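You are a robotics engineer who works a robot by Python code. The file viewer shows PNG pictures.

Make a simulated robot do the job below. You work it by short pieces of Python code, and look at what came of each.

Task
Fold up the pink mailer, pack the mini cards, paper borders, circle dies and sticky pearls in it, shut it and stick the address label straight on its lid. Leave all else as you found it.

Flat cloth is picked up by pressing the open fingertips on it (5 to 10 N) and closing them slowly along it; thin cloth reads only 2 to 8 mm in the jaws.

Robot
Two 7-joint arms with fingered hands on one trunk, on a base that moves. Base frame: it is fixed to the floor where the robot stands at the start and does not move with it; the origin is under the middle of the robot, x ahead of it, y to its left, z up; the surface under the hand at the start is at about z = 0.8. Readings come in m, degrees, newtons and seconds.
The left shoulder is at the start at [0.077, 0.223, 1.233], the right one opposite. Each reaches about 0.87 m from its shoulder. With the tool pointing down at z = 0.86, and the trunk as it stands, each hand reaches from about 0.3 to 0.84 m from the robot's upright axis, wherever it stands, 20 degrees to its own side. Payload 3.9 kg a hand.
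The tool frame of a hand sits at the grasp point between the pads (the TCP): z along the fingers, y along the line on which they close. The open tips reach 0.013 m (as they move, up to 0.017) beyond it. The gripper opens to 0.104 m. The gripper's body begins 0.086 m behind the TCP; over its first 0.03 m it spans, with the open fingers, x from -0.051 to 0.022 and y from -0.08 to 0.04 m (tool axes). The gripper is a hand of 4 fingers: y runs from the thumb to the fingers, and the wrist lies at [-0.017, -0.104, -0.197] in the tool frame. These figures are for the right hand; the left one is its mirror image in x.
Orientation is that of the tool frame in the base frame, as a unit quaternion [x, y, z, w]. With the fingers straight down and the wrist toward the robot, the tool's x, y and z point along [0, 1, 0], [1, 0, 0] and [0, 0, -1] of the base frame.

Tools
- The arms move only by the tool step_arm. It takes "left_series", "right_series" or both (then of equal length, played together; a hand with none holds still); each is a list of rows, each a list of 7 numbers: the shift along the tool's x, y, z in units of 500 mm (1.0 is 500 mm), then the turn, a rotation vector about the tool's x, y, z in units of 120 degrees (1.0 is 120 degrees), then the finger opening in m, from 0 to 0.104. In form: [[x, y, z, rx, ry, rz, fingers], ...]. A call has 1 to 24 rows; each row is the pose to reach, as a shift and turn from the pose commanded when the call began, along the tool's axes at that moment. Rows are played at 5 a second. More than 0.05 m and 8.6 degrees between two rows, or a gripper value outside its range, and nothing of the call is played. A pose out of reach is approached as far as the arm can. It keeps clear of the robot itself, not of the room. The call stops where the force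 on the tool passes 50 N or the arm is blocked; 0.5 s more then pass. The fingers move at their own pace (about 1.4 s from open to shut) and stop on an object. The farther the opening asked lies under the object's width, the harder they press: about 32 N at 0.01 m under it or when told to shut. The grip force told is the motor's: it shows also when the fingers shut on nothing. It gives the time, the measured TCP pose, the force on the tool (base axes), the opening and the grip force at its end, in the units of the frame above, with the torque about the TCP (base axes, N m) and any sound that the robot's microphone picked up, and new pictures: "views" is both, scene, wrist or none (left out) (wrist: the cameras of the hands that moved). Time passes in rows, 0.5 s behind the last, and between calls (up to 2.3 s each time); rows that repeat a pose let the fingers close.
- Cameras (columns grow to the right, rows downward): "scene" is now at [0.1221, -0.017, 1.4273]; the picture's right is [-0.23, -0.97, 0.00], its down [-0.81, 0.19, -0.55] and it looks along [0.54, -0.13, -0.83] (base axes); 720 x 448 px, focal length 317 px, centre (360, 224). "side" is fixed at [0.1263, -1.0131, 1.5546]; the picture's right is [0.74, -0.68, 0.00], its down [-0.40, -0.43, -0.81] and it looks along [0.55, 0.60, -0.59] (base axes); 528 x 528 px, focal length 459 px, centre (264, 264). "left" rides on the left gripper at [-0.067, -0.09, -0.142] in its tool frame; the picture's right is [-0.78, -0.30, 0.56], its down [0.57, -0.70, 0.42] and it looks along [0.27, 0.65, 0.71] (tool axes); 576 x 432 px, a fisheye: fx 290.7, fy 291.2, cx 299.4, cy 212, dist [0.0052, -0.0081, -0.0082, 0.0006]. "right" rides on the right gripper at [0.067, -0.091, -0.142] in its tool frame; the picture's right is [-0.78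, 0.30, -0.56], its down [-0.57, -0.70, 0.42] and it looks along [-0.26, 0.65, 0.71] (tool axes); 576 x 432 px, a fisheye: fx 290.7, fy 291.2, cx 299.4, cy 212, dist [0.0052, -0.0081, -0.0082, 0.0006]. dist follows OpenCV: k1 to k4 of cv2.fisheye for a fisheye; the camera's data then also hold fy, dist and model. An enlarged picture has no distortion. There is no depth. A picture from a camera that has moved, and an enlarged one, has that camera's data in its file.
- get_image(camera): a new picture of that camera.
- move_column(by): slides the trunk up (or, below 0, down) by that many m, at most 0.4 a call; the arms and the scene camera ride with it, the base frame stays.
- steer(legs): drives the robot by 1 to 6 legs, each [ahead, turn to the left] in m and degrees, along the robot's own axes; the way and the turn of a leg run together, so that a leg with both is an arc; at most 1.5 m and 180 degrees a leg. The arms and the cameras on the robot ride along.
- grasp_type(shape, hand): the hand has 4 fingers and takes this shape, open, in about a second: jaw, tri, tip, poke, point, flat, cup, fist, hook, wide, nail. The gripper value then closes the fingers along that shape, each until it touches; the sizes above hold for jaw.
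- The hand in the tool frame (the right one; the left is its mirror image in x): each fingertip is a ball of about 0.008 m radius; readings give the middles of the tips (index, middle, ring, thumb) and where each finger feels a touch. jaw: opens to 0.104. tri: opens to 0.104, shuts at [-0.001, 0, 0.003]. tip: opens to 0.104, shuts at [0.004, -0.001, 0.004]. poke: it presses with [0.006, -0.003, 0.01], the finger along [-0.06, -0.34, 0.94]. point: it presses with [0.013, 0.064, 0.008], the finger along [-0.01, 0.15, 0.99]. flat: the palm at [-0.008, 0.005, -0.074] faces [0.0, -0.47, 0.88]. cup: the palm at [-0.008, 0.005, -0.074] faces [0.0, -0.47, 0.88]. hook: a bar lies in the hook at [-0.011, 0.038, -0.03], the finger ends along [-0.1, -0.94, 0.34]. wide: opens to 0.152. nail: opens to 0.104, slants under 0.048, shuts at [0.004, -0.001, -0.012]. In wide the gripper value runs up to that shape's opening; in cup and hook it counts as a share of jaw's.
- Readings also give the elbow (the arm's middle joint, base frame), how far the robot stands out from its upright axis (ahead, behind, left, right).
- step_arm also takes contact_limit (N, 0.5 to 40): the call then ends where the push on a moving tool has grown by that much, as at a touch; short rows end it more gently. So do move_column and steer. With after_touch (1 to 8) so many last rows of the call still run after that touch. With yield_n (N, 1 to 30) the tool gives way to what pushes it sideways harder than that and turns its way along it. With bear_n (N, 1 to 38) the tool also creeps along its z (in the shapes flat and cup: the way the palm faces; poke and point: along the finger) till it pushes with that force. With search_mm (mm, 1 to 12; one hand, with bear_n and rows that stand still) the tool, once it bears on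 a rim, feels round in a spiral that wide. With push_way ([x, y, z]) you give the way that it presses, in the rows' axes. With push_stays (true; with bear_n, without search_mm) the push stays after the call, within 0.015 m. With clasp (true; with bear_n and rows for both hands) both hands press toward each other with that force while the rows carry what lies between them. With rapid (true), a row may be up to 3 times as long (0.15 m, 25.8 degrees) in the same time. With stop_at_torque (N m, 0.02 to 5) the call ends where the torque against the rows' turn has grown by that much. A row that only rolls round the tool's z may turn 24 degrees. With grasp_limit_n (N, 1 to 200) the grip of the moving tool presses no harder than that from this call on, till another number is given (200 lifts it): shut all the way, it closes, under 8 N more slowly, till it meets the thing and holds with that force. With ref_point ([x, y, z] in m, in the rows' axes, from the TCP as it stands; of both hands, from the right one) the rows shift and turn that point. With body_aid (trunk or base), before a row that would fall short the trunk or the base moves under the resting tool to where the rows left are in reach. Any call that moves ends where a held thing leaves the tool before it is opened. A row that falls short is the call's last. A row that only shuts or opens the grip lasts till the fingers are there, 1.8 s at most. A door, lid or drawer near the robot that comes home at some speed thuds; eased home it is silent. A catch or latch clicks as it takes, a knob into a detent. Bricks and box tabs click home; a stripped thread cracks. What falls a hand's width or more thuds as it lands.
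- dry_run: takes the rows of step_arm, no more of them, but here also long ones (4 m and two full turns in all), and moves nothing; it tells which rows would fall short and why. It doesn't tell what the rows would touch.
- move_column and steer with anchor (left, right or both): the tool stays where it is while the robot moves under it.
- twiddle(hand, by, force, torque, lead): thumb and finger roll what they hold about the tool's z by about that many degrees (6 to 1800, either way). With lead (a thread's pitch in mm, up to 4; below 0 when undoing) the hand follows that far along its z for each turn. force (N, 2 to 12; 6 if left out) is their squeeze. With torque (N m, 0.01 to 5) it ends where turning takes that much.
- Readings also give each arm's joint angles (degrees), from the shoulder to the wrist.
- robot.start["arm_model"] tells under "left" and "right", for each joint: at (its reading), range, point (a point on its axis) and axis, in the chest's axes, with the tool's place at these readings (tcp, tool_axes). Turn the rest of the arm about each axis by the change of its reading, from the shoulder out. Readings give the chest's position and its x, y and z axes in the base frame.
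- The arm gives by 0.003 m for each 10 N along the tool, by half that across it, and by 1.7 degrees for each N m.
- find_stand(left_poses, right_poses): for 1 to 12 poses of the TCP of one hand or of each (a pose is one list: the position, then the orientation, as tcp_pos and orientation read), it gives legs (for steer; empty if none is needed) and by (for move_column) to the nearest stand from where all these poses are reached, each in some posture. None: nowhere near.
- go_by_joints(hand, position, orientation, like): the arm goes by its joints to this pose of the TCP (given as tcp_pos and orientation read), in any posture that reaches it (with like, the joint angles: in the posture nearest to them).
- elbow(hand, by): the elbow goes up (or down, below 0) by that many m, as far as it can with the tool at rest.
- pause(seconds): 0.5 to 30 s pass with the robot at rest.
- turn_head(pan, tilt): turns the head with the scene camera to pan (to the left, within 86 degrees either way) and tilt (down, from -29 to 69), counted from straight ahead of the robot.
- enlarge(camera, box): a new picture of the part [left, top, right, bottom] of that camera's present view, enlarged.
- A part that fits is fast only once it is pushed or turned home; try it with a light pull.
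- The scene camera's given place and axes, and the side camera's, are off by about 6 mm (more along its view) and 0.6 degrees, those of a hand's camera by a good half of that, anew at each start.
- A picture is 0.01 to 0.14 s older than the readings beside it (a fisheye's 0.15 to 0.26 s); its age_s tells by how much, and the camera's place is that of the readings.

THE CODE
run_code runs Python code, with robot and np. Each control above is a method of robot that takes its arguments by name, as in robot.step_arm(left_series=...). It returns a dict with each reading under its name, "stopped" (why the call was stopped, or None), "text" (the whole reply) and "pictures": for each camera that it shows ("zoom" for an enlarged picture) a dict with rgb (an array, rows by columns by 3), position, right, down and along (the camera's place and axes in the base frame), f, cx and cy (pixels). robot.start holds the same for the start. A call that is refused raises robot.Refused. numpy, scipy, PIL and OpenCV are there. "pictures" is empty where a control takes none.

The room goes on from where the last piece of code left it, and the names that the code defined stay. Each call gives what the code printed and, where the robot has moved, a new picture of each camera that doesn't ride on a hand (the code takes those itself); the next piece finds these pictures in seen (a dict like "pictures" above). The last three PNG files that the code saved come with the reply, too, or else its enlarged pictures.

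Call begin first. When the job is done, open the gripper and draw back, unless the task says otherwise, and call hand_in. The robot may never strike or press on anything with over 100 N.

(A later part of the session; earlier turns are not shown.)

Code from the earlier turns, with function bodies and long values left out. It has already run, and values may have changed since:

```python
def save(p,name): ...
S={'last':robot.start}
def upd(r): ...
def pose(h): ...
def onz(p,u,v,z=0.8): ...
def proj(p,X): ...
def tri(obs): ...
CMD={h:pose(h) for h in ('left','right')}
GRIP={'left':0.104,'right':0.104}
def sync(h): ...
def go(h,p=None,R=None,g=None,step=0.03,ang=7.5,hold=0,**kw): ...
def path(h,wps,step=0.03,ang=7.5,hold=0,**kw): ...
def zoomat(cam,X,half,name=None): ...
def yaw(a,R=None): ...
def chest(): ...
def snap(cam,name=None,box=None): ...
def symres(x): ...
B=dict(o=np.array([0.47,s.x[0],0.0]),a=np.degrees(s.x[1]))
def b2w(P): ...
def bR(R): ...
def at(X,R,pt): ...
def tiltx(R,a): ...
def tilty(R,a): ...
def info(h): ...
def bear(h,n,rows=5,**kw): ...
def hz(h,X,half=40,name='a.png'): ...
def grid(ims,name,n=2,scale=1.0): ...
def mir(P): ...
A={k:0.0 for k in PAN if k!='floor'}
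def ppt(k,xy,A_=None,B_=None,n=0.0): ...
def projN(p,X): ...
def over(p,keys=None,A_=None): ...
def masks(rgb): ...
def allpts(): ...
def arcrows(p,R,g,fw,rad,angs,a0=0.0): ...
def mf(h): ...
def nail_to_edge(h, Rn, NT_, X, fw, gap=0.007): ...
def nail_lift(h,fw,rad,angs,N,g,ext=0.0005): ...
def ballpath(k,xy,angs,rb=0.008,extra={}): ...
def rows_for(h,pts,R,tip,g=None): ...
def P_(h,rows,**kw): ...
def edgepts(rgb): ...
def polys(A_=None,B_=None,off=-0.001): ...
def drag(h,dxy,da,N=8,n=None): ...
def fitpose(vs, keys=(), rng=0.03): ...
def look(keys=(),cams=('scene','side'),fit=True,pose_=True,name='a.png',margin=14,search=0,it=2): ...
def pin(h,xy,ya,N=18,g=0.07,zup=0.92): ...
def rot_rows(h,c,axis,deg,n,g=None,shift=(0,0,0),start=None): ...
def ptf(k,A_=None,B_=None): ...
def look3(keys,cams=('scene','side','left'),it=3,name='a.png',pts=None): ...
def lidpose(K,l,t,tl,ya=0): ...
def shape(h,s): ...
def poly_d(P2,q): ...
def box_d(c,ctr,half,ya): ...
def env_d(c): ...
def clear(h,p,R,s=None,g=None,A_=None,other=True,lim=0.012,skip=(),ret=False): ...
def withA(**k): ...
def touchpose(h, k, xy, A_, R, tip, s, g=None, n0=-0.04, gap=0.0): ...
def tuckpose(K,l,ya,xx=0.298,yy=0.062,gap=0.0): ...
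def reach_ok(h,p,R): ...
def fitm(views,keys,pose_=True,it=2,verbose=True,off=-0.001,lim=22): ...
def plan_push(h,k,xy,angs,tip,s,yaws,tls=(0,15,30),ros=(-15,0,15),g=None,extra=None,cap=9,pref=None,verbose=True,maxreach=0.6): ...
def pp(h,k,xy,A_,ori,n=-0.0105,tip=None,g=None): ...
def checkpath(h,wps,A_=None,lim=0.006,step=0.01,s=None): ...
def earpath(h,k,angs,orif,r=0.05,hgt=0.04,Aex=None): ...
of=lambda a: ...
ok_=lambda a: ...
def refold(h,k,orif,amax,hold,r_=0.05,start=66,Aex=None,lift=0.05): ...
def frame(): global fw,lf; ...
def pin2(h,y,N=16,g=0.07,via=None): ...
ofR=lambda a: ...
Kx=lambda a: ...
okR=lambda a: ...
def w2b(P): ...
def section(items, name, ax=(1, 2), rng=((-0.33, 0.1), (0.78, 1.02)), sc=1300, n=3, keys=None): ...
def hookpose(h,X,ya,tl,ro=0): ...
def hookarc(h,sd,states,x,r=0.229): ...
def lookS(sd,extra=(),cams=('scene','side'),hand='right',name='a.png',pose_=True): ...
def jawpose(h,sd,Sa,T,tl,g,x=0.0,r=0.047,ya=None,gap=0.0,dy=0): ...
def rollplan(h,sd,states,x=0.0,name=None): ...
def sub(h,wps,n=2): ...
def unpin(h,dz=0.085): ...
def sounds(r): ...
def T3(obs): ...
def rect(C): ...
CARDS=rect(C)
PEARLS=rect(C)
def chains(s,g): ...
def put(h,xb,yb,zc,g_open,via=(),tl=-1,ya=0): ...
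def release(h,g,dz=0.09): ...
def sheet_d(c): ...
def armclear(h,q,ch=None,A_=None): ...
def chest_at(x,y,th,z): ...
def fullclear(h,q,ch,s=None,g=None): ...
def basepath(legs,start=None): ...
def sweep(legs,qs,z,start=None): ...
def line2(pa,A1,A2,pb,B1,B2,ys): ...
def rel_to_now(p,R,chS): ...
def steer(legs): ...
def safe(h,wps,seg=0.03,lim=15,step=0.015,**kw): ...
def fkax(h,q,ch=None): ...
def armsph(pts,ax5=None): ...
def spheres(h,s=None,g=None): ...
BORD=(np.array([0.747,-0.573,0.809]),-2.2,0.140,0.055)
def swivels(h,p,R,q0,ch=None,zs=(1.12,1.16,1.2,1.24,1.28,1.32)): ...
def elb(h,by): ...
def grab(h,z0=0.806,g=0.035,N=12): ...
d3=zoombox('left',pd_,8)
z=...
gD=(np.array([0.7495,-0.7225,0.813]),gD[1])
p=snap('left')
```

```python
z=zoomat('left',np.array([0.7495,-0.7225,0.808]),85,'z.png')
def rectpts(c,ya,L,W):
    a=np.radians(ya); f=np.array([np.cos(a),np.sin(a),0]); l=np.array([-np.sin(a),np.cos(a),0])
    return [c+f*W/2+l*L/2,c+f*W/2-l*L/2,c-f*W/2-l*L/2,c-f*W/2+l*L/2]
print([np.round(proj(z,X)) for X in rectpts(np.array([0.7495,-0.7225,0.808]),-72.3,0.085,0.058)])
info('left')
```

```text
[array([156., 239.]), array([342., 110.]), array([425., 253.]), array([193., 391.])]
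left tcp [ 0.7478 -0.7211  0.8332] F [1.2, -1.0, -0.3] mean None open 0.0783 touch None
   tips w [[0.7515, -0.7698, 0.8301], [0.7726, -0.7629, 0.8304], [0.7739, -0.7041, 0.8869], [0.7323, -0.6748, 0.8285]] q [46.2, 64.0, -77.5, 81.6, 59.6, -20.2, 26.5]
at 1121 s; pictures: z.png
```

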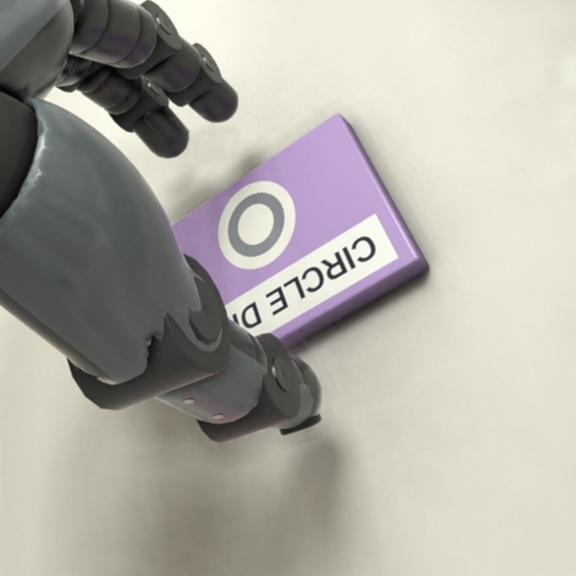

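```python
ok=safe('left',[(np.array([0.7505,-0.7225,0.820]),gD[1],0.08)])
if ok:
    grab('left',N=12)
    print(fullclear('left',S['last']['left_joint angles'],chest()))
    z=zoomat('left',pose('left')[0],100,'z.png')
```

```text
[ 0.75  -0.723  0.819] [ 46.  62. -78.  79.  60. -19.  26.] [ 0.61 -0.34  1.19] {'sheet': (34, 'fore0.7')}
left tcp [ 0.7497 -0.722   0.8117] F [0.1, 0.4, -0.3] mean None open 0.0798 touch [None, None, None, [-0.0029, -0.0538, 0.0109]]
   tips w [[0.7534, -0.7707, 0.8085], [0.7745, -0.7638, 0.8087], [0.7759, -0.7052, 0.8654], [0.7342, -0.6757, 0.8072]] q [45.4, 61.0, -77.9, 77.7, 59.9, -18.7, 25.3]
left tcp [ 0.7484 -0.7215  0.813 ] F [0.5, 0.9, 2.5] mean [-0.3, 0.43, 2.13] open 0.0516 touch [[-0.0098, 0.0279, 0.0035], [0.011, 0.0289, 0.0031], None, [0.0, -0.0322, 0.0048]]
   tips w [[0.7498, -0.7563, 0.8091], [0.7685, -0.7499, 0.8087], [0.7756, -0.707, 0.8769], [0.7378, -0.6875, 0.8095]] q [45.5, 61.1, -77.9, 77.8, 60.0, -18.8, 25.2]
t 1127.3 stopped: None
  left p [0.7503, -0.7216, 0.8317] q [0.988, 0.154, 0.003, 0.01] F [0.8, -0.2, 0.1] open 0.0516 grip 11.8
left tcp [ 0.7503 -0.7216  0.8317] F [0.8, -0.2, 0.1] mean [-0.12, -0.28, -0.01] open 0.0516 touch [[-0.0098, 0.028, 0.0035], [0.0114, 0.0276, 0.0037], None, [0.0005, -0.0297, 0.0029]]
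   tips w [[0.7517, -0.7564, 0.828], [0.7705, -0.7496, 0.8298], [0.7773, -0.707, 0.8956], [0.7405, -0.6868, 0.8275]] q [45.9, 63.8, -77.0, 81.3, 59.9, -20.3, 26.0]
{}
{'sheet': (34, 'fore0.7'), 'shelf': (127, 'upper1.0'), 'lid': (104, 'upper0.7'), 'lwall': (675, 'upper0.0'), 'table': (19, 'mtip'), 'wall': (155, 'palm')}
at 1127 s; pictures: scene, side, z.png
```

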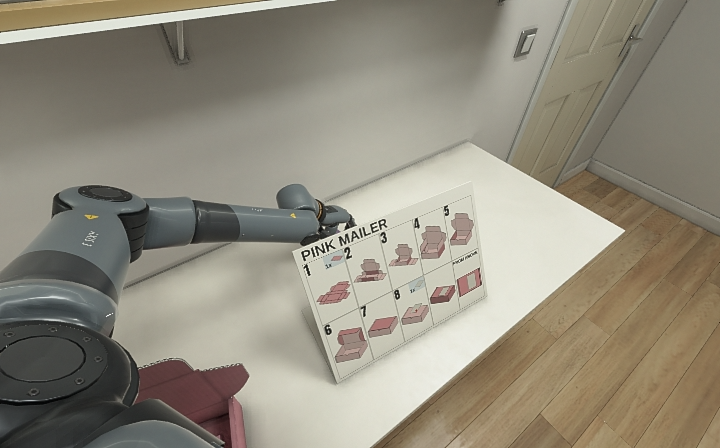

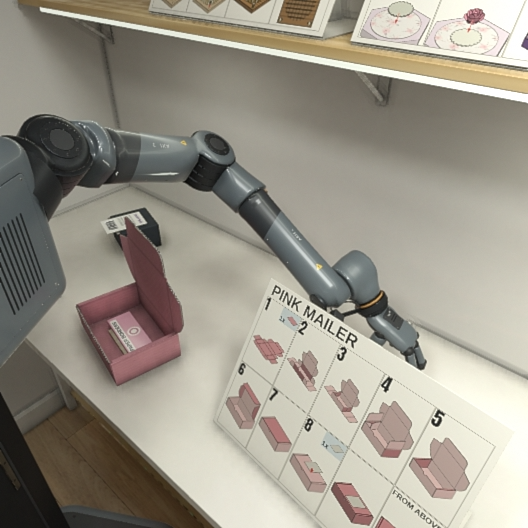

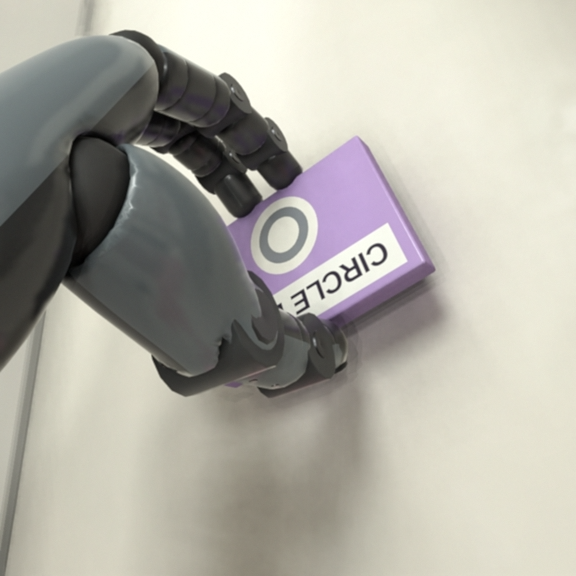

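```python
g=GRIP['left']; print(g)
ok=safe('left',[(np.array([0.753,-0.705,0.85]),gD[1],g),(np.array([0.765,-0.64,0.89]),tiltx(yaw(-68),-3),g)],lim=20)
info('left')
```

```text
0.035
[ 0.755 -0.706  0.849] [ 46.  68. -77.  86.  61. -21.  25.] [ 0.61 -0.32  1.21] {'sheet': (46, 'fore0.7')}
[ 0.759 -0.683  0.863] [ 44.  73. -75.  90.  61. -20.  27.] [ 0.61 -0.29  1.23] {'sheet': (54, 'fore0.8')}
[ 0.762 -0.662  0.875] [ 41.  78. -74.  94.  58. -19.  31.] [ 0.61 -0.27  1.24] {'sheet': (61, 'plate')}
[ 0.766 -0.64   0.889] [ 39.  82. -72.  98.  56. -18.  33.] [ 0.6  -0.25  1.25] {'sheet': (66, 'plate')}
left tcp [ 0.7662 -0.6403  0.8887] F [-0.8, -0.4, -0.3] mean None open 0.0512 touch [[-0.01, 0.0274, 0.0039], [0.0111, 0.0279, 0.0035], None, [0.0003, -0.0301, 0.0027]]
   tips w [[0.7701, -0.675, 0.8862], [0.7886, -0.6675, 0.8867], [0.7908, -0.6225, 0.953], [0.753, -0.6067, 0.8845]] q [38.7, 82.5, -71.9, 98.2, 56.3, -17.9, 33.3]
at 1131 s; pictures: scene, side
```

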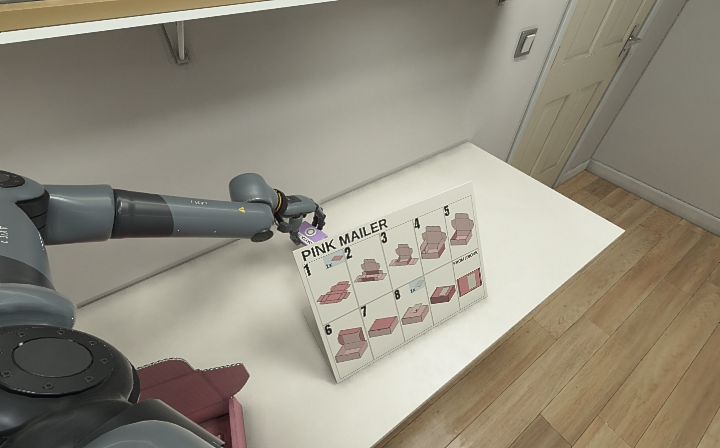

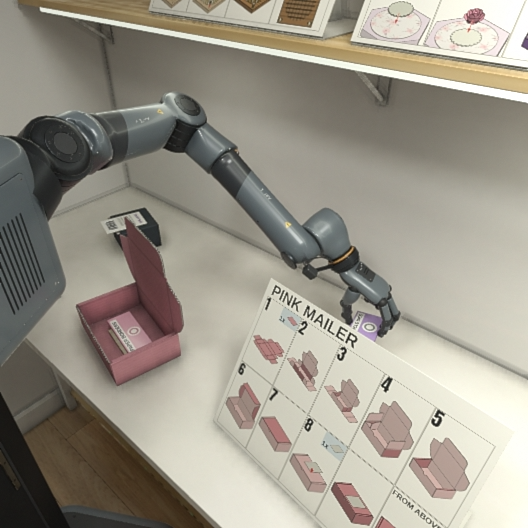

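```python
r=elb('left',-0.05)
ok=safe('left',[(np.array([0.76,-0.55,0.95]),tiltx(yaw(-58),-3),g)],lim=25)
print(fullclear('left',S['last']['left_joint angles'],chest()))
```

```text
elbow [0.5935, -0.2345, 1.2092] [ 22.  76. -48.  98.  60. -28.  21.] None {'sheet': (59, 'plate'), 'table': (76, 'mtip')}
[ 0.766 -0.618  0.905] [ 17.  82. -44. 103.  55. -27.  28.] [ 0.59 -0.22  1.23] {'sheet': (62, 'plate')}
[ 0.763 -0.594  0.919] [ 12.  87. -42. 108.  54. -26.  34.] [ 0.58 -0.2   1.25] {'sheet': (64, 'cam')}
[ 0.759 -0.573  0.935] [  6.  93. -38. 112.  51. -24.  41.] [ 0.57 -0.18  1.28] {'sheet': (66, 'cam'), 'shelf': (67, 'upper1.0')}
[ 0.759 -0.551  0.95 ] [ -1. 100. -34. 115.  48. -20.  50.] [ 0.57 -0.17  1.31] {'shelf': (46, 'upper1.0')}
{'sheet': (76, 'cam'), 'shelf': (46, 'upper1.0'), 'lid': (143, 'fore0.6'), 'lwall': (537, 'upper1.0'), 'table': (138, 'mtip'), 'wall': (124, 'palm')}
at 1135 s; pictures: scene, side
```

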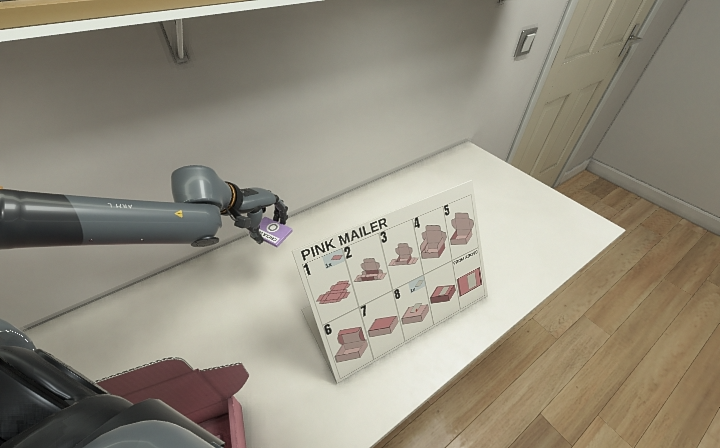

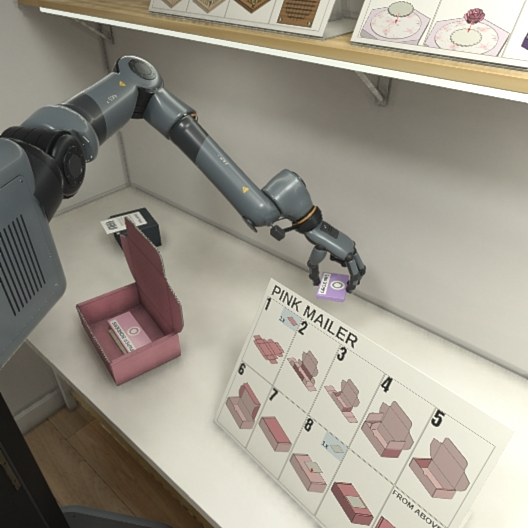

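```python
r=elb('left',-0.09)
ok=safe('left',[(np.array([0.76,-0.47,0.98]),tiltx(yaw(-53),-3),g)],lim=25)
qs={h:S['last'][h+'_joint angles'] for h in ('left','right')}
sweep([[0,53]],qs,S['last']['chest position'][2])
```

```text
elbow [0.5443, -0.1456, 1.2247] [-14.  80.  -8. 114.  54. -37.  28.] None {'sheet': (74, 'cam')}
[ 0.76  -0.523  0.96 ] [-24.  82.   1. 116.  55. -36.  29.] [ 0.53 -0.13  1.24] {}
[ 0.76  -0.496  0.97 ] [-34.  81.  10. 119.  56. -36.  28.] [ 0.52 -0.11  1.25] {}
[ 0.761 -0.469  0.98 ] [-42.  79.  19. 121.  58. -37.  25.] [ 0.5  -0.09  1.25] {}
left {'lid': (89, 'plate', -25), 'wall': (101, 'r0', -41), 'disp': (98, 'mtip', -9)}
right {'table': (76, 'itip', 0)}
at 1139 s; pictures: scene, side
```

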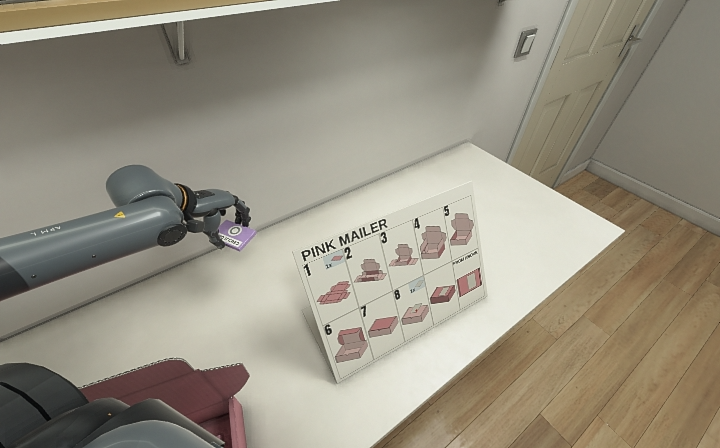

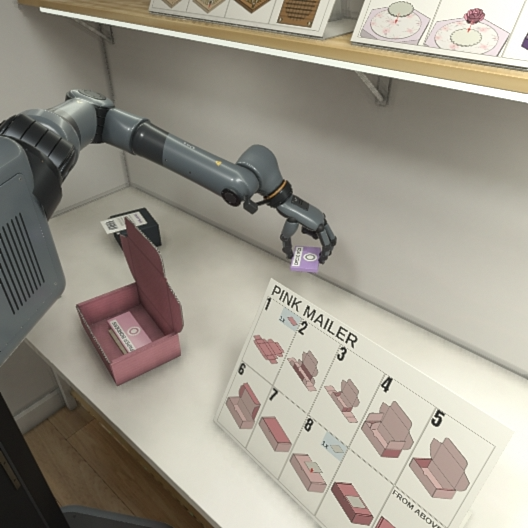

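```python
r=steer([[0,53]])
print(r['text'][:900])
for h in ('left','right'): print(h,fullclear(h,r[h+'_joint angles'],chest()))
```

```text
None [0.1016, -0.405, -0.3] [0.1007, -0.4022, 1.28] {}
clock: 1141.8
left_tcp_pos: [0.5503, 0.0849, 0.979]
left_orientation: [0.705, 0.709, 0.022, 0.015]
left_contact_force: [-0.6, -0.2, -0.7]
left_wrist_torque: [0.03, 0.02, 0.02]
left_opening: 0.051
left_grip_force: 12.7
left_shape: tri
left_fingertips: [[-0.0093, 0.0335, 0.0044], [0.0107, 0.0334, 0.0038], [0.0303, -0.0036, -0.0636], [0.0002, -0.0363, 0.0022]]
left_touch: [[-0.0103, 0.0275, 0.0035], [0.0107, 0.0283, 0.0045], -, [0.0005, -0.03, 0.0029]]
left_joint angles: [-41.8, 78.6, 18.8, 120.5, 58.2, -36.9, 25.1]
left_elbow: [0.0946, 0.0992, 1.2525]
right_tcp_pos: [0.2605, -0.8346, 0.8815]
right_orientation: [0.818, 0.575, -0.003, -0.001]
right_contact_force: [0.2, 1.2, 0.5]
right_wrist_torque: [-0.02, 0.05, -0.02]
right_opening: 0.0705
right_grip_force: 0.1
right_shape: jaw
right_fingertips: [[0.0107, 0.042, 0.0044], [-0.01, 0.0437, 0.004], [-0.0332, 0.0426, 0.0005], [-0.0004, -0.0432, 
left {'sheet': (536, 'upper0.0'), 'shelf': (234, 'barrel'), 'lid': (181, 'cam'), 'lwall': (211, 'upper1.0'), 'table': (167, 'mtip'), 'disp': (97, 'mtip')}
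right {'sheet': (131, 'itip'), 'shelf': (445, 'upper0.0'), 'lid': (387, 'upper0.0'), 'lwall': (945, 'upper0.0'), 'table': (75, 'itip')}
at 1142 s; pictures: scene, side
```

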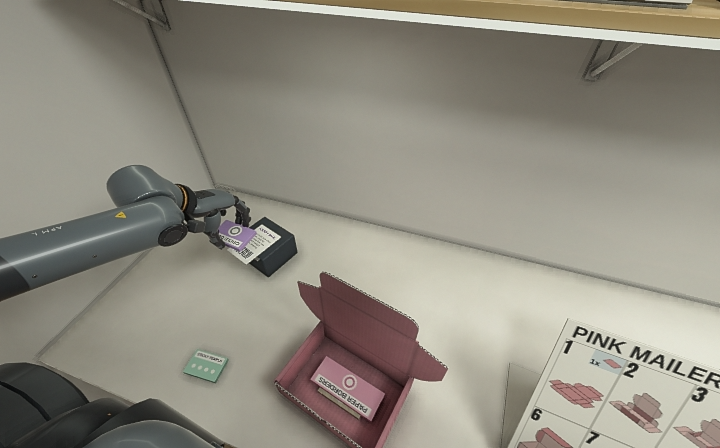

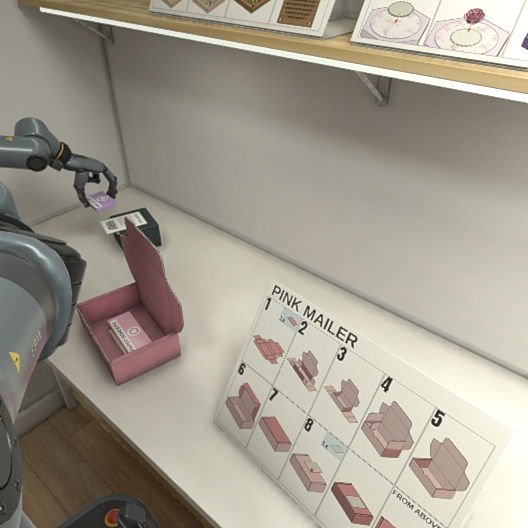

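```python
r=upd(robot.move_column(by=0.05)); sync('left'); sync('right')
r=steer([[-0.10,0]])
info('left')
print(B, A)
r=upd(robot.turn_head(pan=20,tilt=55))
look(['F','K','lid'],quiet=True) if False else None
```

```text
None [0.0042, -0.404, -0.2] [0.0021, -0.4017, 1.3291] {}
left tcp [0.4515 0.086  1.0281] F [-0.1, 0.0, -1.0] mean None open 0.051 touch [[-0.0099, 0.0277, 0.0037], [0.0114, 0.0286, 0.0038], None, [0.0002, -0.0306, 0.0038]]
   tips w [[0.4852, 0.0769, 1.0254], [0.485, 0.0969, 1.0262], [0.4444, 0.1156, 1.0917], [0.4154, 0.086, 1.024]] q [-42.0, 78.7, 19.0, 120.5, 58.3, -36.9, 25.1]
{'o': array([ 0.4128, -0.2602,  0.    ]), 'a': np.float64(-7.077690761436942)} {'F': np.float64(89.0072535157506), 'K': np.float64(91.68777700302749), 'lid': np.float64(-1.8441816548803314), 'tuck': np.float64(3.3358421451834825), 'eFL': np.float64(89.44305620503853), 'eKL': np.float64(90.58417835828445), 'dL': np.float64(0.2550240988271005), 'SL': 90, 'rL': 90, 'IL': 90, 'eFR': 90, 'eKR': 90, 'dR': np.float64(0.6054495241720526), 'SR': 90, 'rR': 90, 'IR': 90, 'slot0': 0.0, 'slot1': 0.0, 'slot2': 0.0, 'slot3': 0.0, 'roll': 0, 'pitch': 0, 'dz': 0}
at 1146 s; pictures: scene, side
```

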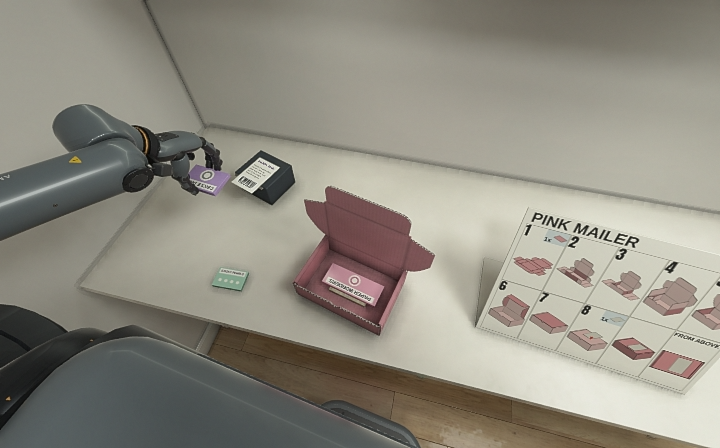

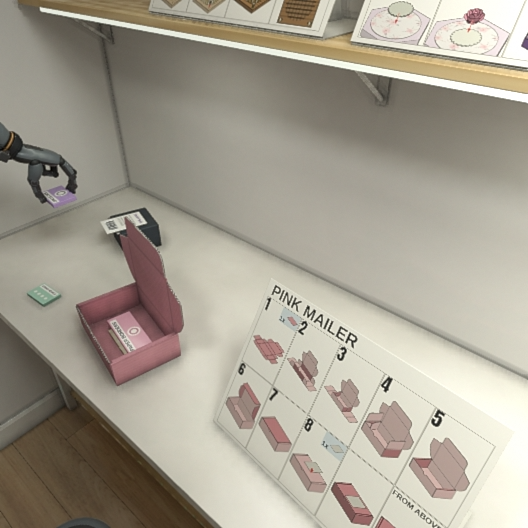

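```python
g=GRIP['left']
print(CARDS,BORD)
put('left',-0.001,0,0.835,0.066,via=[(np.array([0.42,0.06,0.95]),tiltx(yaw(-2),-1),g),(np.array([0.39,-0.06,0.92]),tiltx(yaw(-5),-1),g)])
z=zoomat('left',pose('left')[0],110,'z.png')
z2=zoomat('side',pose('left')[0],50,'z2.png')
```

```text
(array([0.4274, 0.1325, 0.8095]), np.float64(7.504212765474843), np.float64(0.09495326642289721), np.float64(0.059715947876469964)) (array([ 0.747, -0.573,  0.809]), -2.2, 0.14, 0.055)
clear {'lid': (6.0, 'm1'), 'K': (7.5, 'm1')} every row is in reach
left fingertips at the last pose, as now bent (base frame): [[0.443, -0.275, 0.841], [0.445, -0.254, 0.841], [0.41, -0.23, 0.908], [0.375, -0.256, 0.841]]
t 1150.7 stopped: None
  left p [0.3996, -0.2591, 0.9053] q [0.748, 0.663, 0.007, 0.008] F [1.3, -0.6, -0.7] open 0.0512 grip 12.2
t 1153.7 stopped: None
  left p [0.411, -0.2617, 0.8442] q [0.748, 0.663, 0.007, 0.008] F [-0.2, -0.2, 0.5] open 0.0512 grip 12.1
t 1155.3 stopped: stopped in row 6 (left hand): the force on the tool changed by as much as was asked; the commanded pose now lies on the row's line, as far along as the tool got
  left p [0.4101, -0.2607, 0.8387] q [0.748, 0.663, 0.007, 0.008] F [0.2, 0.1, 0.2] open 0.0512 grip 12.1
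left tcp [ 0.4101 -0.2607  0.8387] F [0.2, 0.1, 0.2] mean None open 0.0512 touch [[-0.0096, 0.0283, 0.0043], [0.0113, 0.0281, 0.004], None, [-0.0001, -0.0301, 0.0025]]
   tips w [[0.4423, -0.274, 0.835], [0.4446, -0.2541, 0.8356], [0.4088, -0.23, 0.9022], [0.3741, -0.2562, 0.8357]] q [-14.9, 31.3, -40.9, 115.1, -13.5, -53.6, 46.2]
at 1155 s; pictures: scene, side, z.png, z2.png
```

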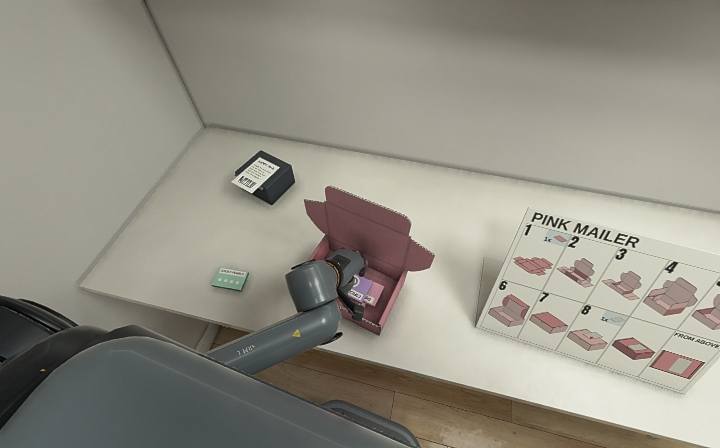

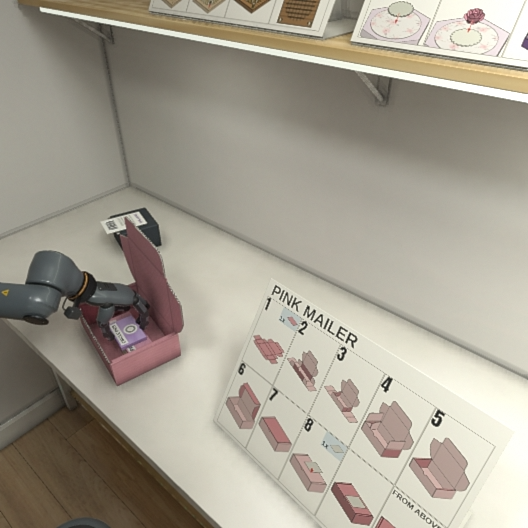

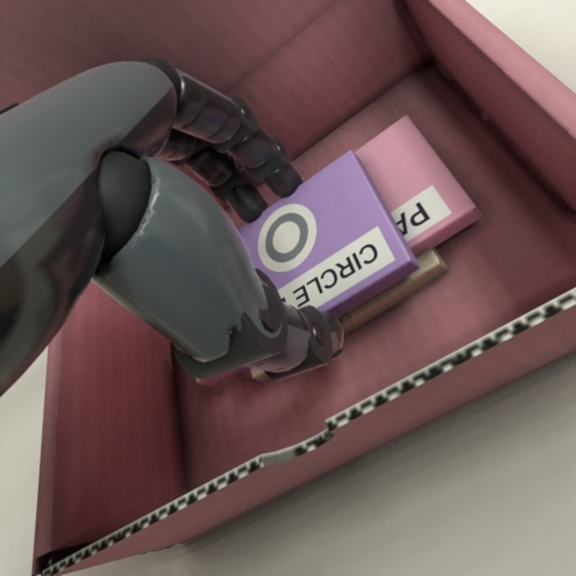

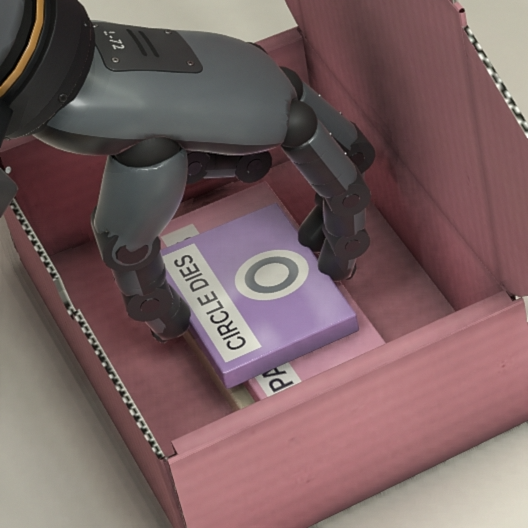

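```python
r=go('left',b2w([-0.001,0,0.829]),step=0.0015,contact_limit=3,hold=2); info('left')
r=upd(robot.pause(seconds=0.6)); info('left')
z2=zoomat('side',pose('left')[0],50,'z2.png')
```

```text
t 1156.5 stopped: stopped in row 3 (left hand): the force on the tool changed by as much as was asked; the commanded pose now lies on the row's line, as far along as the tool got
  left p [0.4099, -0.261, 0.8385] q [0.749, 0.662, 0.006, 0.008] F [0.1, 0.7, 0.6] open 0.0513 grip 11.5
left tcp [ 0.4099 -0.261   0.8385] F [0.1, 0.7, 0.6] mean None open 0.0513 touch [[-0.0105, 0.0286, 0.0039], [0.0114, 0.0282, 0.0026], None, [0.0008, -0.0299, 0.003]]
   tips w [[0.4421, -0.2744, 0.8348], [0.4439, -0.2539, 0.8357], [0.4088, -0.2302, 0.902], [0.3739, -0.2564, 0.8356]] q [-14.9, 31.2, -40.9, 115.1, -13.5, -53.6, 46.1]
left tcp [ 0.41   -0.261   0.8385] F [0.1, 0.1, 0.6] mean [0.04, 0.3, 1.1] open 0.0513 touch [[-0.0104, 0.0278, 0.0036], [0.0102, 0.0282, 0.003], None, [0.0001, -0.0299, 0.003]]
   tips w [[0.4422, -0.2744, 0.8348], [0.444, -0.2539, 0.8357], [0.4089, -0.2302, 0.902], [0.374, -0.2564, 0.8356]] q [-14.9, 31.2, -40.9, 115.0, -13.5, -53.5, 46.2]
at 1157 s; pictures: scene, side, z2.png
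```

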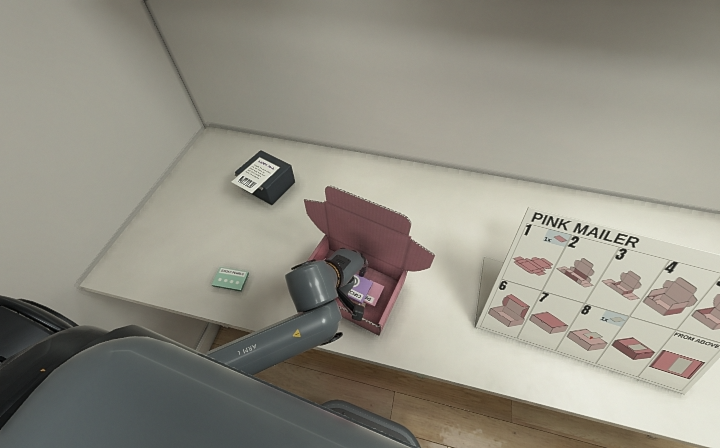

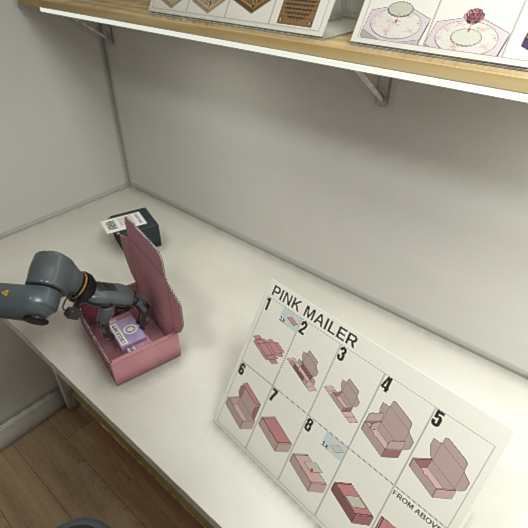

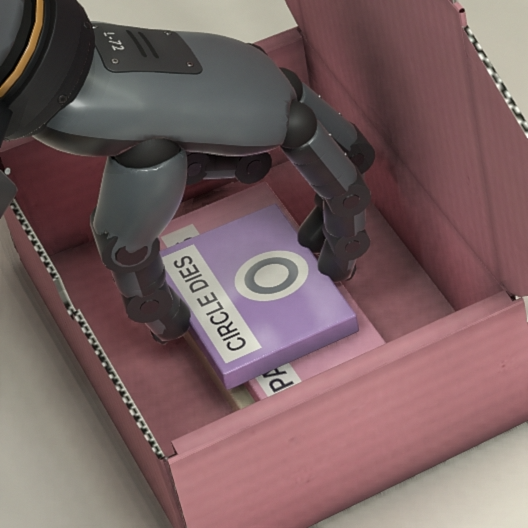

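```python
z=zoomat('left',pose('left')[0],110,'z.png')
for a,b in [((418,263),(224,374)),((352,151),(357,317))]:
    X=tri([(z,*a),(z2,*b)]); print(X)
for zz in (0.820,0.823,0.826):
    a=onz(z,480,212,zz); b=onz(z,407,116,zz); print(zz,w2b(a).round(4),w2b(b).round(4),np.linalg.norm(a-b))
for zz in (0.832,0.836,0.840):
    a=onz(z,418,263,zz); b=onz(z,352,151,zz); print(zz,w2b(a).round(4),w2b(b).round(4),np.linalg.norm(a-b))
z3=zoomat('left',b2w([-0.02,-0.04,0.828]),40,'z3.png')
z4=zoomat('side',b2w([-0.0,-0.04,0.828]),22,'z4.png')
```

```text
(array([ 0.3747, -0.2996,  0.8327]), [0.0018569939922246262, 0.0018569939922245895])
(array([ 0.4334, -0.3059,  0.8315]), [0.00027941492678678167, 0.00027941492678686163])
0.82 [-0.0247 -0.0715  0.82  ] [ 0.0335 -0.0707  0.82  ] 0.058164938934706506
0.823 [-0.0261 -0.0715  0.823 ] [ 0.031  -0.0707  0.823 ] 0.05710093774939589
0.826 [-0.0276 -0.0715  0.826 ] [ 0.0284 -0.0707  0.826 ] 0.05603693656408538
0.832 [-0.0347 -0.0443  0.832 ] [ 0.0253 -0.0431  0.832 ] 0.05998104672770344
0.836 [-0.0365 -0.045   0.836 ] [ 0.0219 -0.0438  0.836 ] 0.05840258468440119
0.84 [-0.0384 -0.0457  0.84  ] [ 0.0185 -0.0446  0.84  ] 0.056824122641098984
at 1157 s; pictures: z.png, z3.png, z4.png
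```

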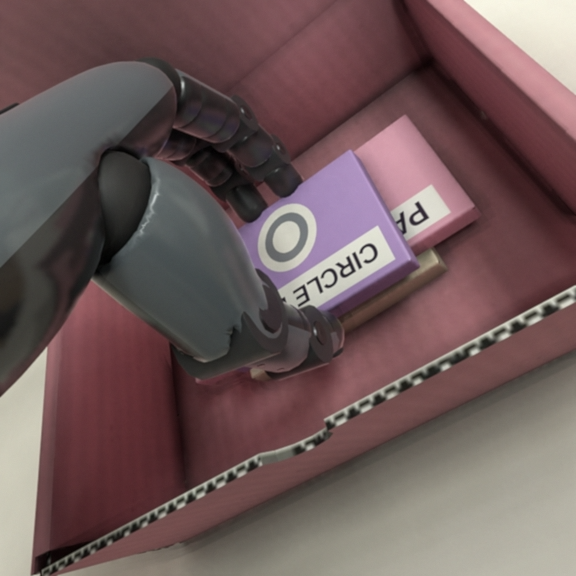

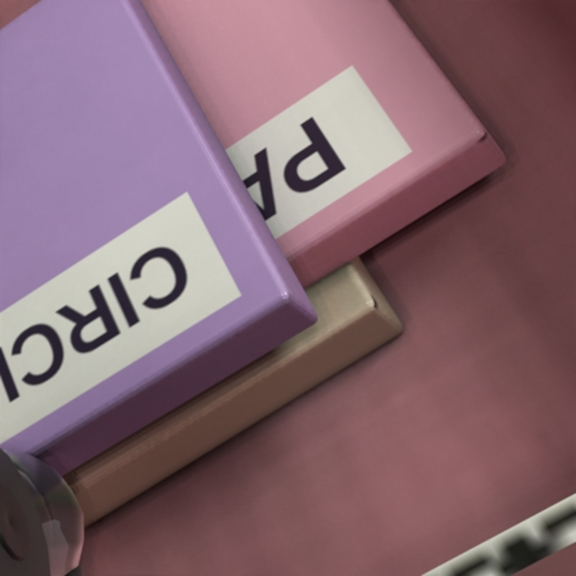

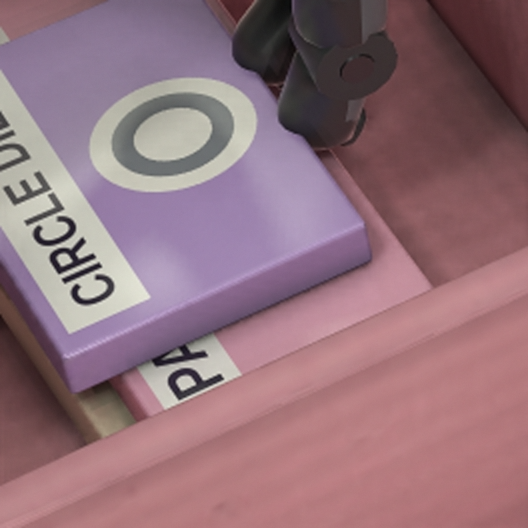

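```python
release('left',0.066)
info('left')
p,R=CMD['left']
r=path('left',[(np.array([0.385,-0.08,0.94]),tiltx(yaw(-2),-1),0.066),(np.array([0.33,0.028,0.90]),tiltx(yaw(10),-1),0.072)],step=0.025,hold=1)
z2=zoomat('side',b2w([0,0,0.84]),60,'z2.png')
z=zoomat('left',PEARLS[0],60,'z.png')
print([np.round(proj(z,X)) for X in rectpts(PEARLS[0],PEARLS[1],0.0756,0.0497)])
```

```text
left tcp [ 0.4102 -0.261   0.8382] F [0.0, -0.2, -0.1] mean [0.01, -0.01, 0.31] open 0.0657 touch None
   tips w [[0.4491, -0.2759, 0.8354], [0.4512, -0.2555, 0.8353], [0.4054, -0.2301, 0.8923], [0.3693, -0.2562, 0.834]] q [-14.9, 31.1, -40.9, 115.0, -13.6, -53.4, 46.2]
left tcp [ 0.398  -0.2603  0.9282] F [0.1, 0.0, -0.7] mean None open 0.0657 touch None
   tips w [[0.4375, -0.275, 0.9241], [0.439, -0.2548, 0.9253], [0.3932, -0.2294, 0.9823], [0.3571, -0.2555, 0.924]] q [-16.2, 34.4, -38.6, 132.1, -9.2, -67.1, 42.3]
t 1164.4 stopped: None
  left p [0.332, 0.0278, 0.8977] q [0.644, 0.765, 0.004, 0.005] F [0.0, 0.1, -0.3] open 0.0702 grip 0.0
[array([112., 227.]), array([316.,  96.]), array([409., 247.]), array([171., 383.])]
at 1164 s; pictures: scene, side, z2.png, z.png
```

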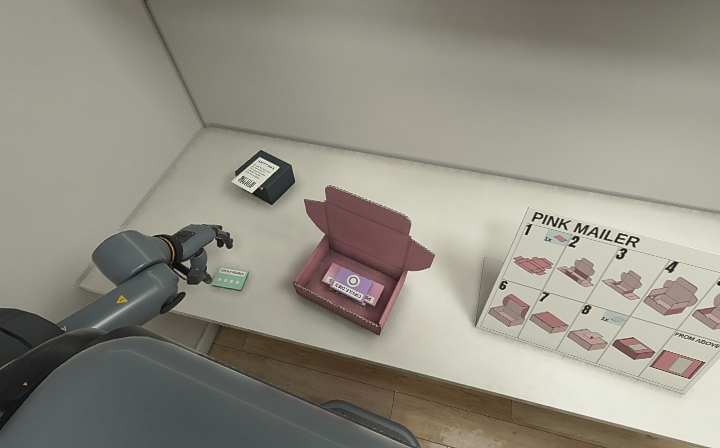

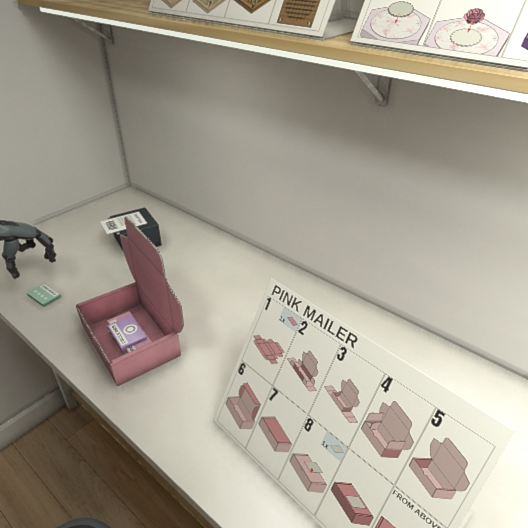

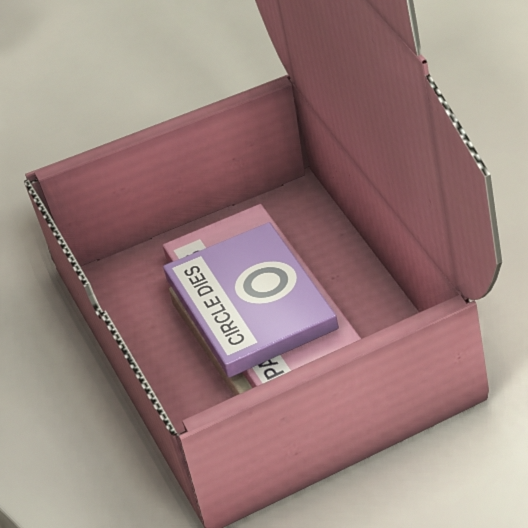

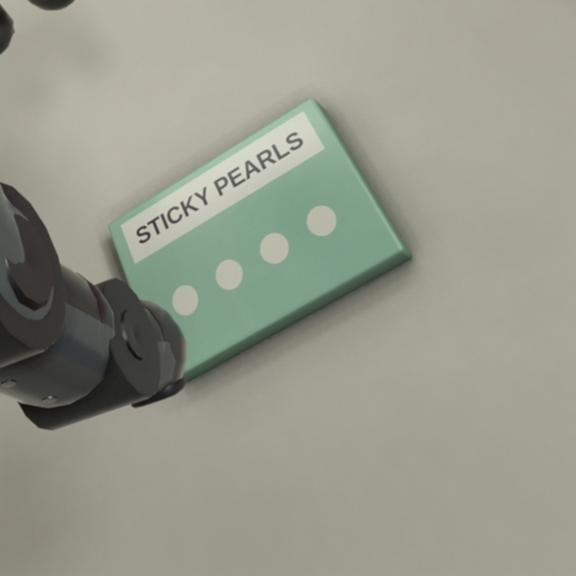

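```python
r=go('left',np.array([0.331,0.0282,0.822]),tiltx(yaw(10),-1),0.072,step=0.015,hold=1)
grab('left',g=0.028,N=12)
z=zoomat('left',pose('left')[0],100,'z.png')
```

```text
t 1166.1 stopped: None
  left p [0.333, 0.0274, 0.821] q [0.644, 0.765, 0.005, 0.004] F [1.2, 0.0, -0.1] open 0.0702 grip 0.1
left tcp [0.3332 0.0288 0.813 ] F [0.0, 0.1, 0.6] mean None open 0.0708 touch [None, None, None, [-0.0038, -0.0508, 0.0121]]
   tips w [[0.378, 0.0256, 0.8086], [0.3744, 0.0471, 0.8094], [0.3203, 0.0572, 0.8672], [0.2888, 0.0209, 0.8094]] q [-40.2, 41.0, -5.8, 111.7, 12.5, -30.5, 32.2]
left tcp [0.3328 0.0277 0.8119] F [0.0, 1.1, 3.3] mean [-0.36, -0.1, 1.78] open 0.043 touch [[-0.0091, 0.0236, 0.0036], [0.0114, 0.023, 0.0041], None, [0.0004, -0.0274, 0.0045]]
   tips w [[0.3615, 0.0237, 0.8081], [0.3592, 0.0435, 0.8081], [0.3223, 0.0564, 0.8755], [0.3008, 0.0235, 0.8087]] q [-40.3, 41.1, -5.8, 111.8, 12.6, -30.6, 32.3]
t 1171.6 stopped: None
  left p [0.3324, 0.0302, 0.831] q [0.644, 0.765, 0.004, 0.005] F [-1.4, 0.2, -0.1] open 0.0431 grip 12.4
left tcp [0.3324 0.0302 0.831 ] F [-1.4, 0.2, -0.1] mean [0.13, 0.15, -0.34] open 0.0431 touch [[-0.0093, 0.0231, 0.0037], [0.0111, 0.0233, 0.0039], None, [0.0009, -0.0264, 0.0026]]
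   tips w [[0.3611, 0.0262, 0.8273], [0.3588, 0.046, 0.8272], [0.3217, 0.0591, 0.8945], [0.2988, 0.0251, 0.8278]] q [-42.2, 42.6, -4.2, 115.3, 13.7, -32.1, 32.8]
{}
at 1172 s; pictures: scene, side, z.png
```

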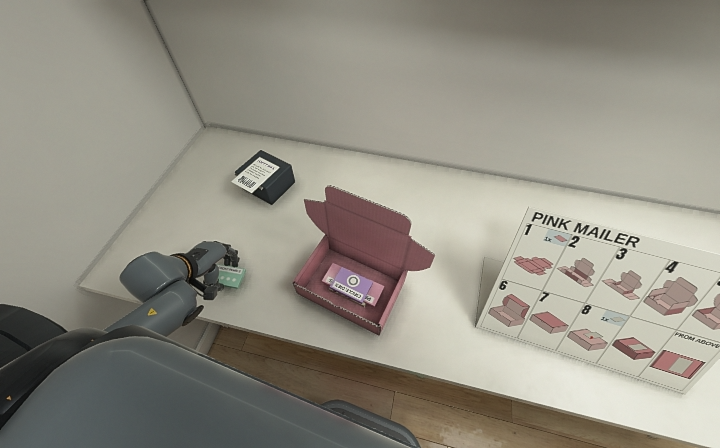

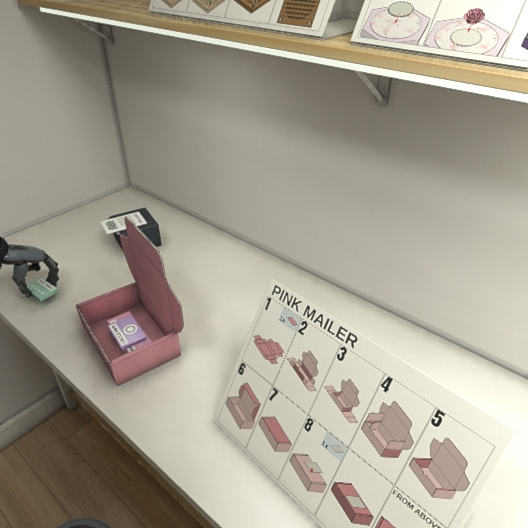

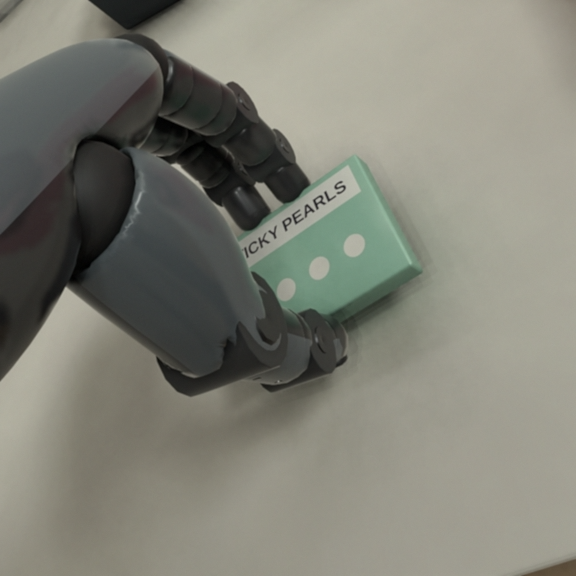

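```python
g=GRIP['left']
put('left',-0.002,0,0.846,0.058,via=[(np.array([0.335,0.02,0.90]),tiltx(yaw(8),-1),g),(np.array([0.375,-0.08,0.92]),tiltx(yaw(-3),-1),g)])
r=upd(robot.pause(seconds=0.6)); info('left')
z4=zoomat('side',b2w([-0.0,-0.02,0.838]),28,'z4.png')
```

```text
clear {'lid': (8.6, 'm1')} every row is in reach
left fingertips at the last pose, as now bent (base frame): [[0.437, -0.271, 0.851], [0.441, -0.251, 0.851], [0.408, -0.228, 0.918], [0.378, -0.253, 0.851]]
t 1175.9 stopped: None
  left p [0.3987, -0.2564, 0.9055] q [0.749, 0.663, 0.006, 0.009] F [-0.1, 0.3, 0.2] open 0.0429 grip 12.1
t 1178.5 stopped: None
  left p [0.4102, -0.2593, 0.855] q [0.749, 0.663, 0.006, 0.009] F [0.1, 0.8, 0.0] open 0.0427 grip 11.7
t 1180.2 stopped: stopped in row 6 (left hand): the force on the tool changed by as much as was asked; the commanded pose now lies on the row's line, as far along as the tool got
  left p [0.4106, -0.2594, 0.8487] q [0.749, 0.663, 0.006, 0.008] F [-0.3, 0.0, 1.7] open 0.0424 grip 11.7
left tcp [ 0.4106 -0.2594  0.8487] F [-0.3, 0.0, 1.7] mean None open 0.0424 touch [[-0.009, 0.0229, 0.004], [0.0111, 0.0225, 0.0041], None, [0.0012, -0.026, 0.003]]
   tips w [[0.4369, -0.2722, 0.8453], [0.4405, -0.2519, 0.8452], [0.4091, -0.2291, 0.9128], [0.3787, -0.2549, 0.8452]] q [-16.8, 28.8, -38.4, 117.3, -12.7, -55.1, 41.8]
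left tcp [ 0.4094 -0.2589  0.8477] F [0.4, -0.7, 0.2] mean [0.37, -0.15, 1.04] open 0.0424 touch [[-0.008, 0.0229, 0.0041], [0.0121, 0.0224, 0.0042], None, [0.001, -0.0266, 0.0035]]
   tips w [[0.4357, -0.2717, 0.8443], [0.4393, -0.2514, 0.8442], [0.4078, -0.2285, 0.9117], [0.3775, -0.2544, 0.8441]] q [-17.0, 28.9, -38.3, 117.4, -12.7, -55.1, 41.8]
at 1181 s; pictures: scene, side, z4.png
```

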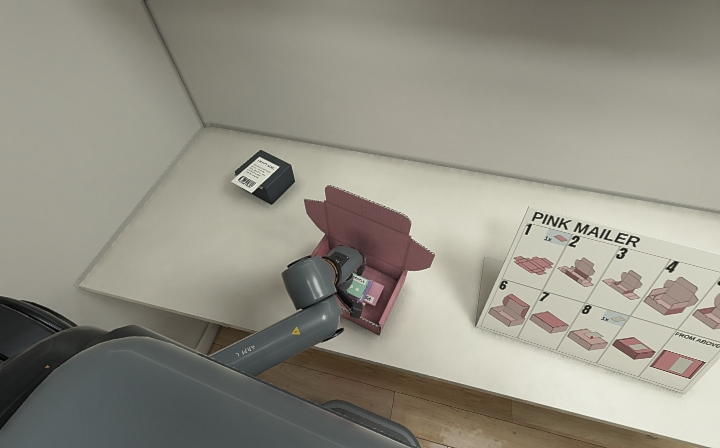

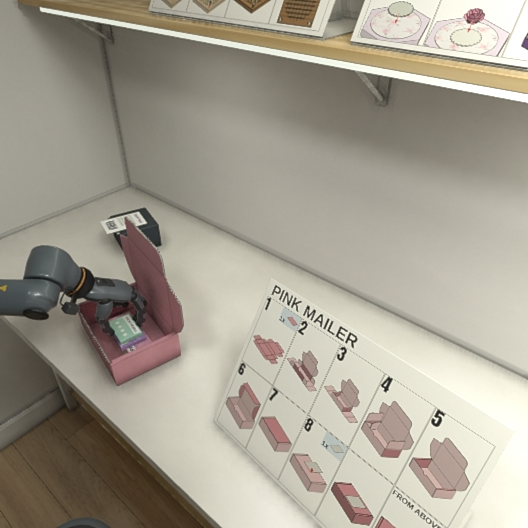

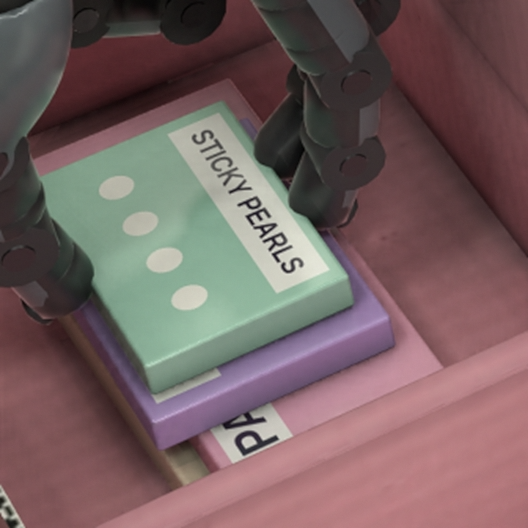

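```python
release('left',0.058)
r=path('left',[(np.array([0.37,-0.05,0.96]),tiltx(yaw(-2),-1),0.058),(np.array([0.36,0.0,0.97]),tiltx(yaw(0),-1),0.058)],step=0.025,hold=1)
z2=zoomat('side',b2w([0,0,0.84]),60,'z2.png')
p=snap('scene','s1.png',[478,268,600,370])
p=snap('scene','s2.png',[590,290,715,400])
```

```text
left tcp [ 0.4094 -0.2588  0.8475] F [-0.2, 0.1, -0.5] mean [0.15, -0.08, -0.15] open 0.0586 touch None
   tips w [[0.4448, -0.2732, 0.8441], [0.447, -0.2519, 0.8447], [0.4049, -0.2274, 0.9012], [0.3725, -0.2539, 0.844]] q [-17.0, 28.9, -38.3, 117.4, -12.7, -55.0, 41.8]
t 1187.5 stopped: None
  left p [0.3596, 0.0005, 0.9718] q [0.707, 0.707, 0.005, 0.008] F [0.2, -0.5, 0.5] open 0.0583 grip 0.0
at 1188 s; pictures: scene, side, z2.png, s1.png, s2.png
```

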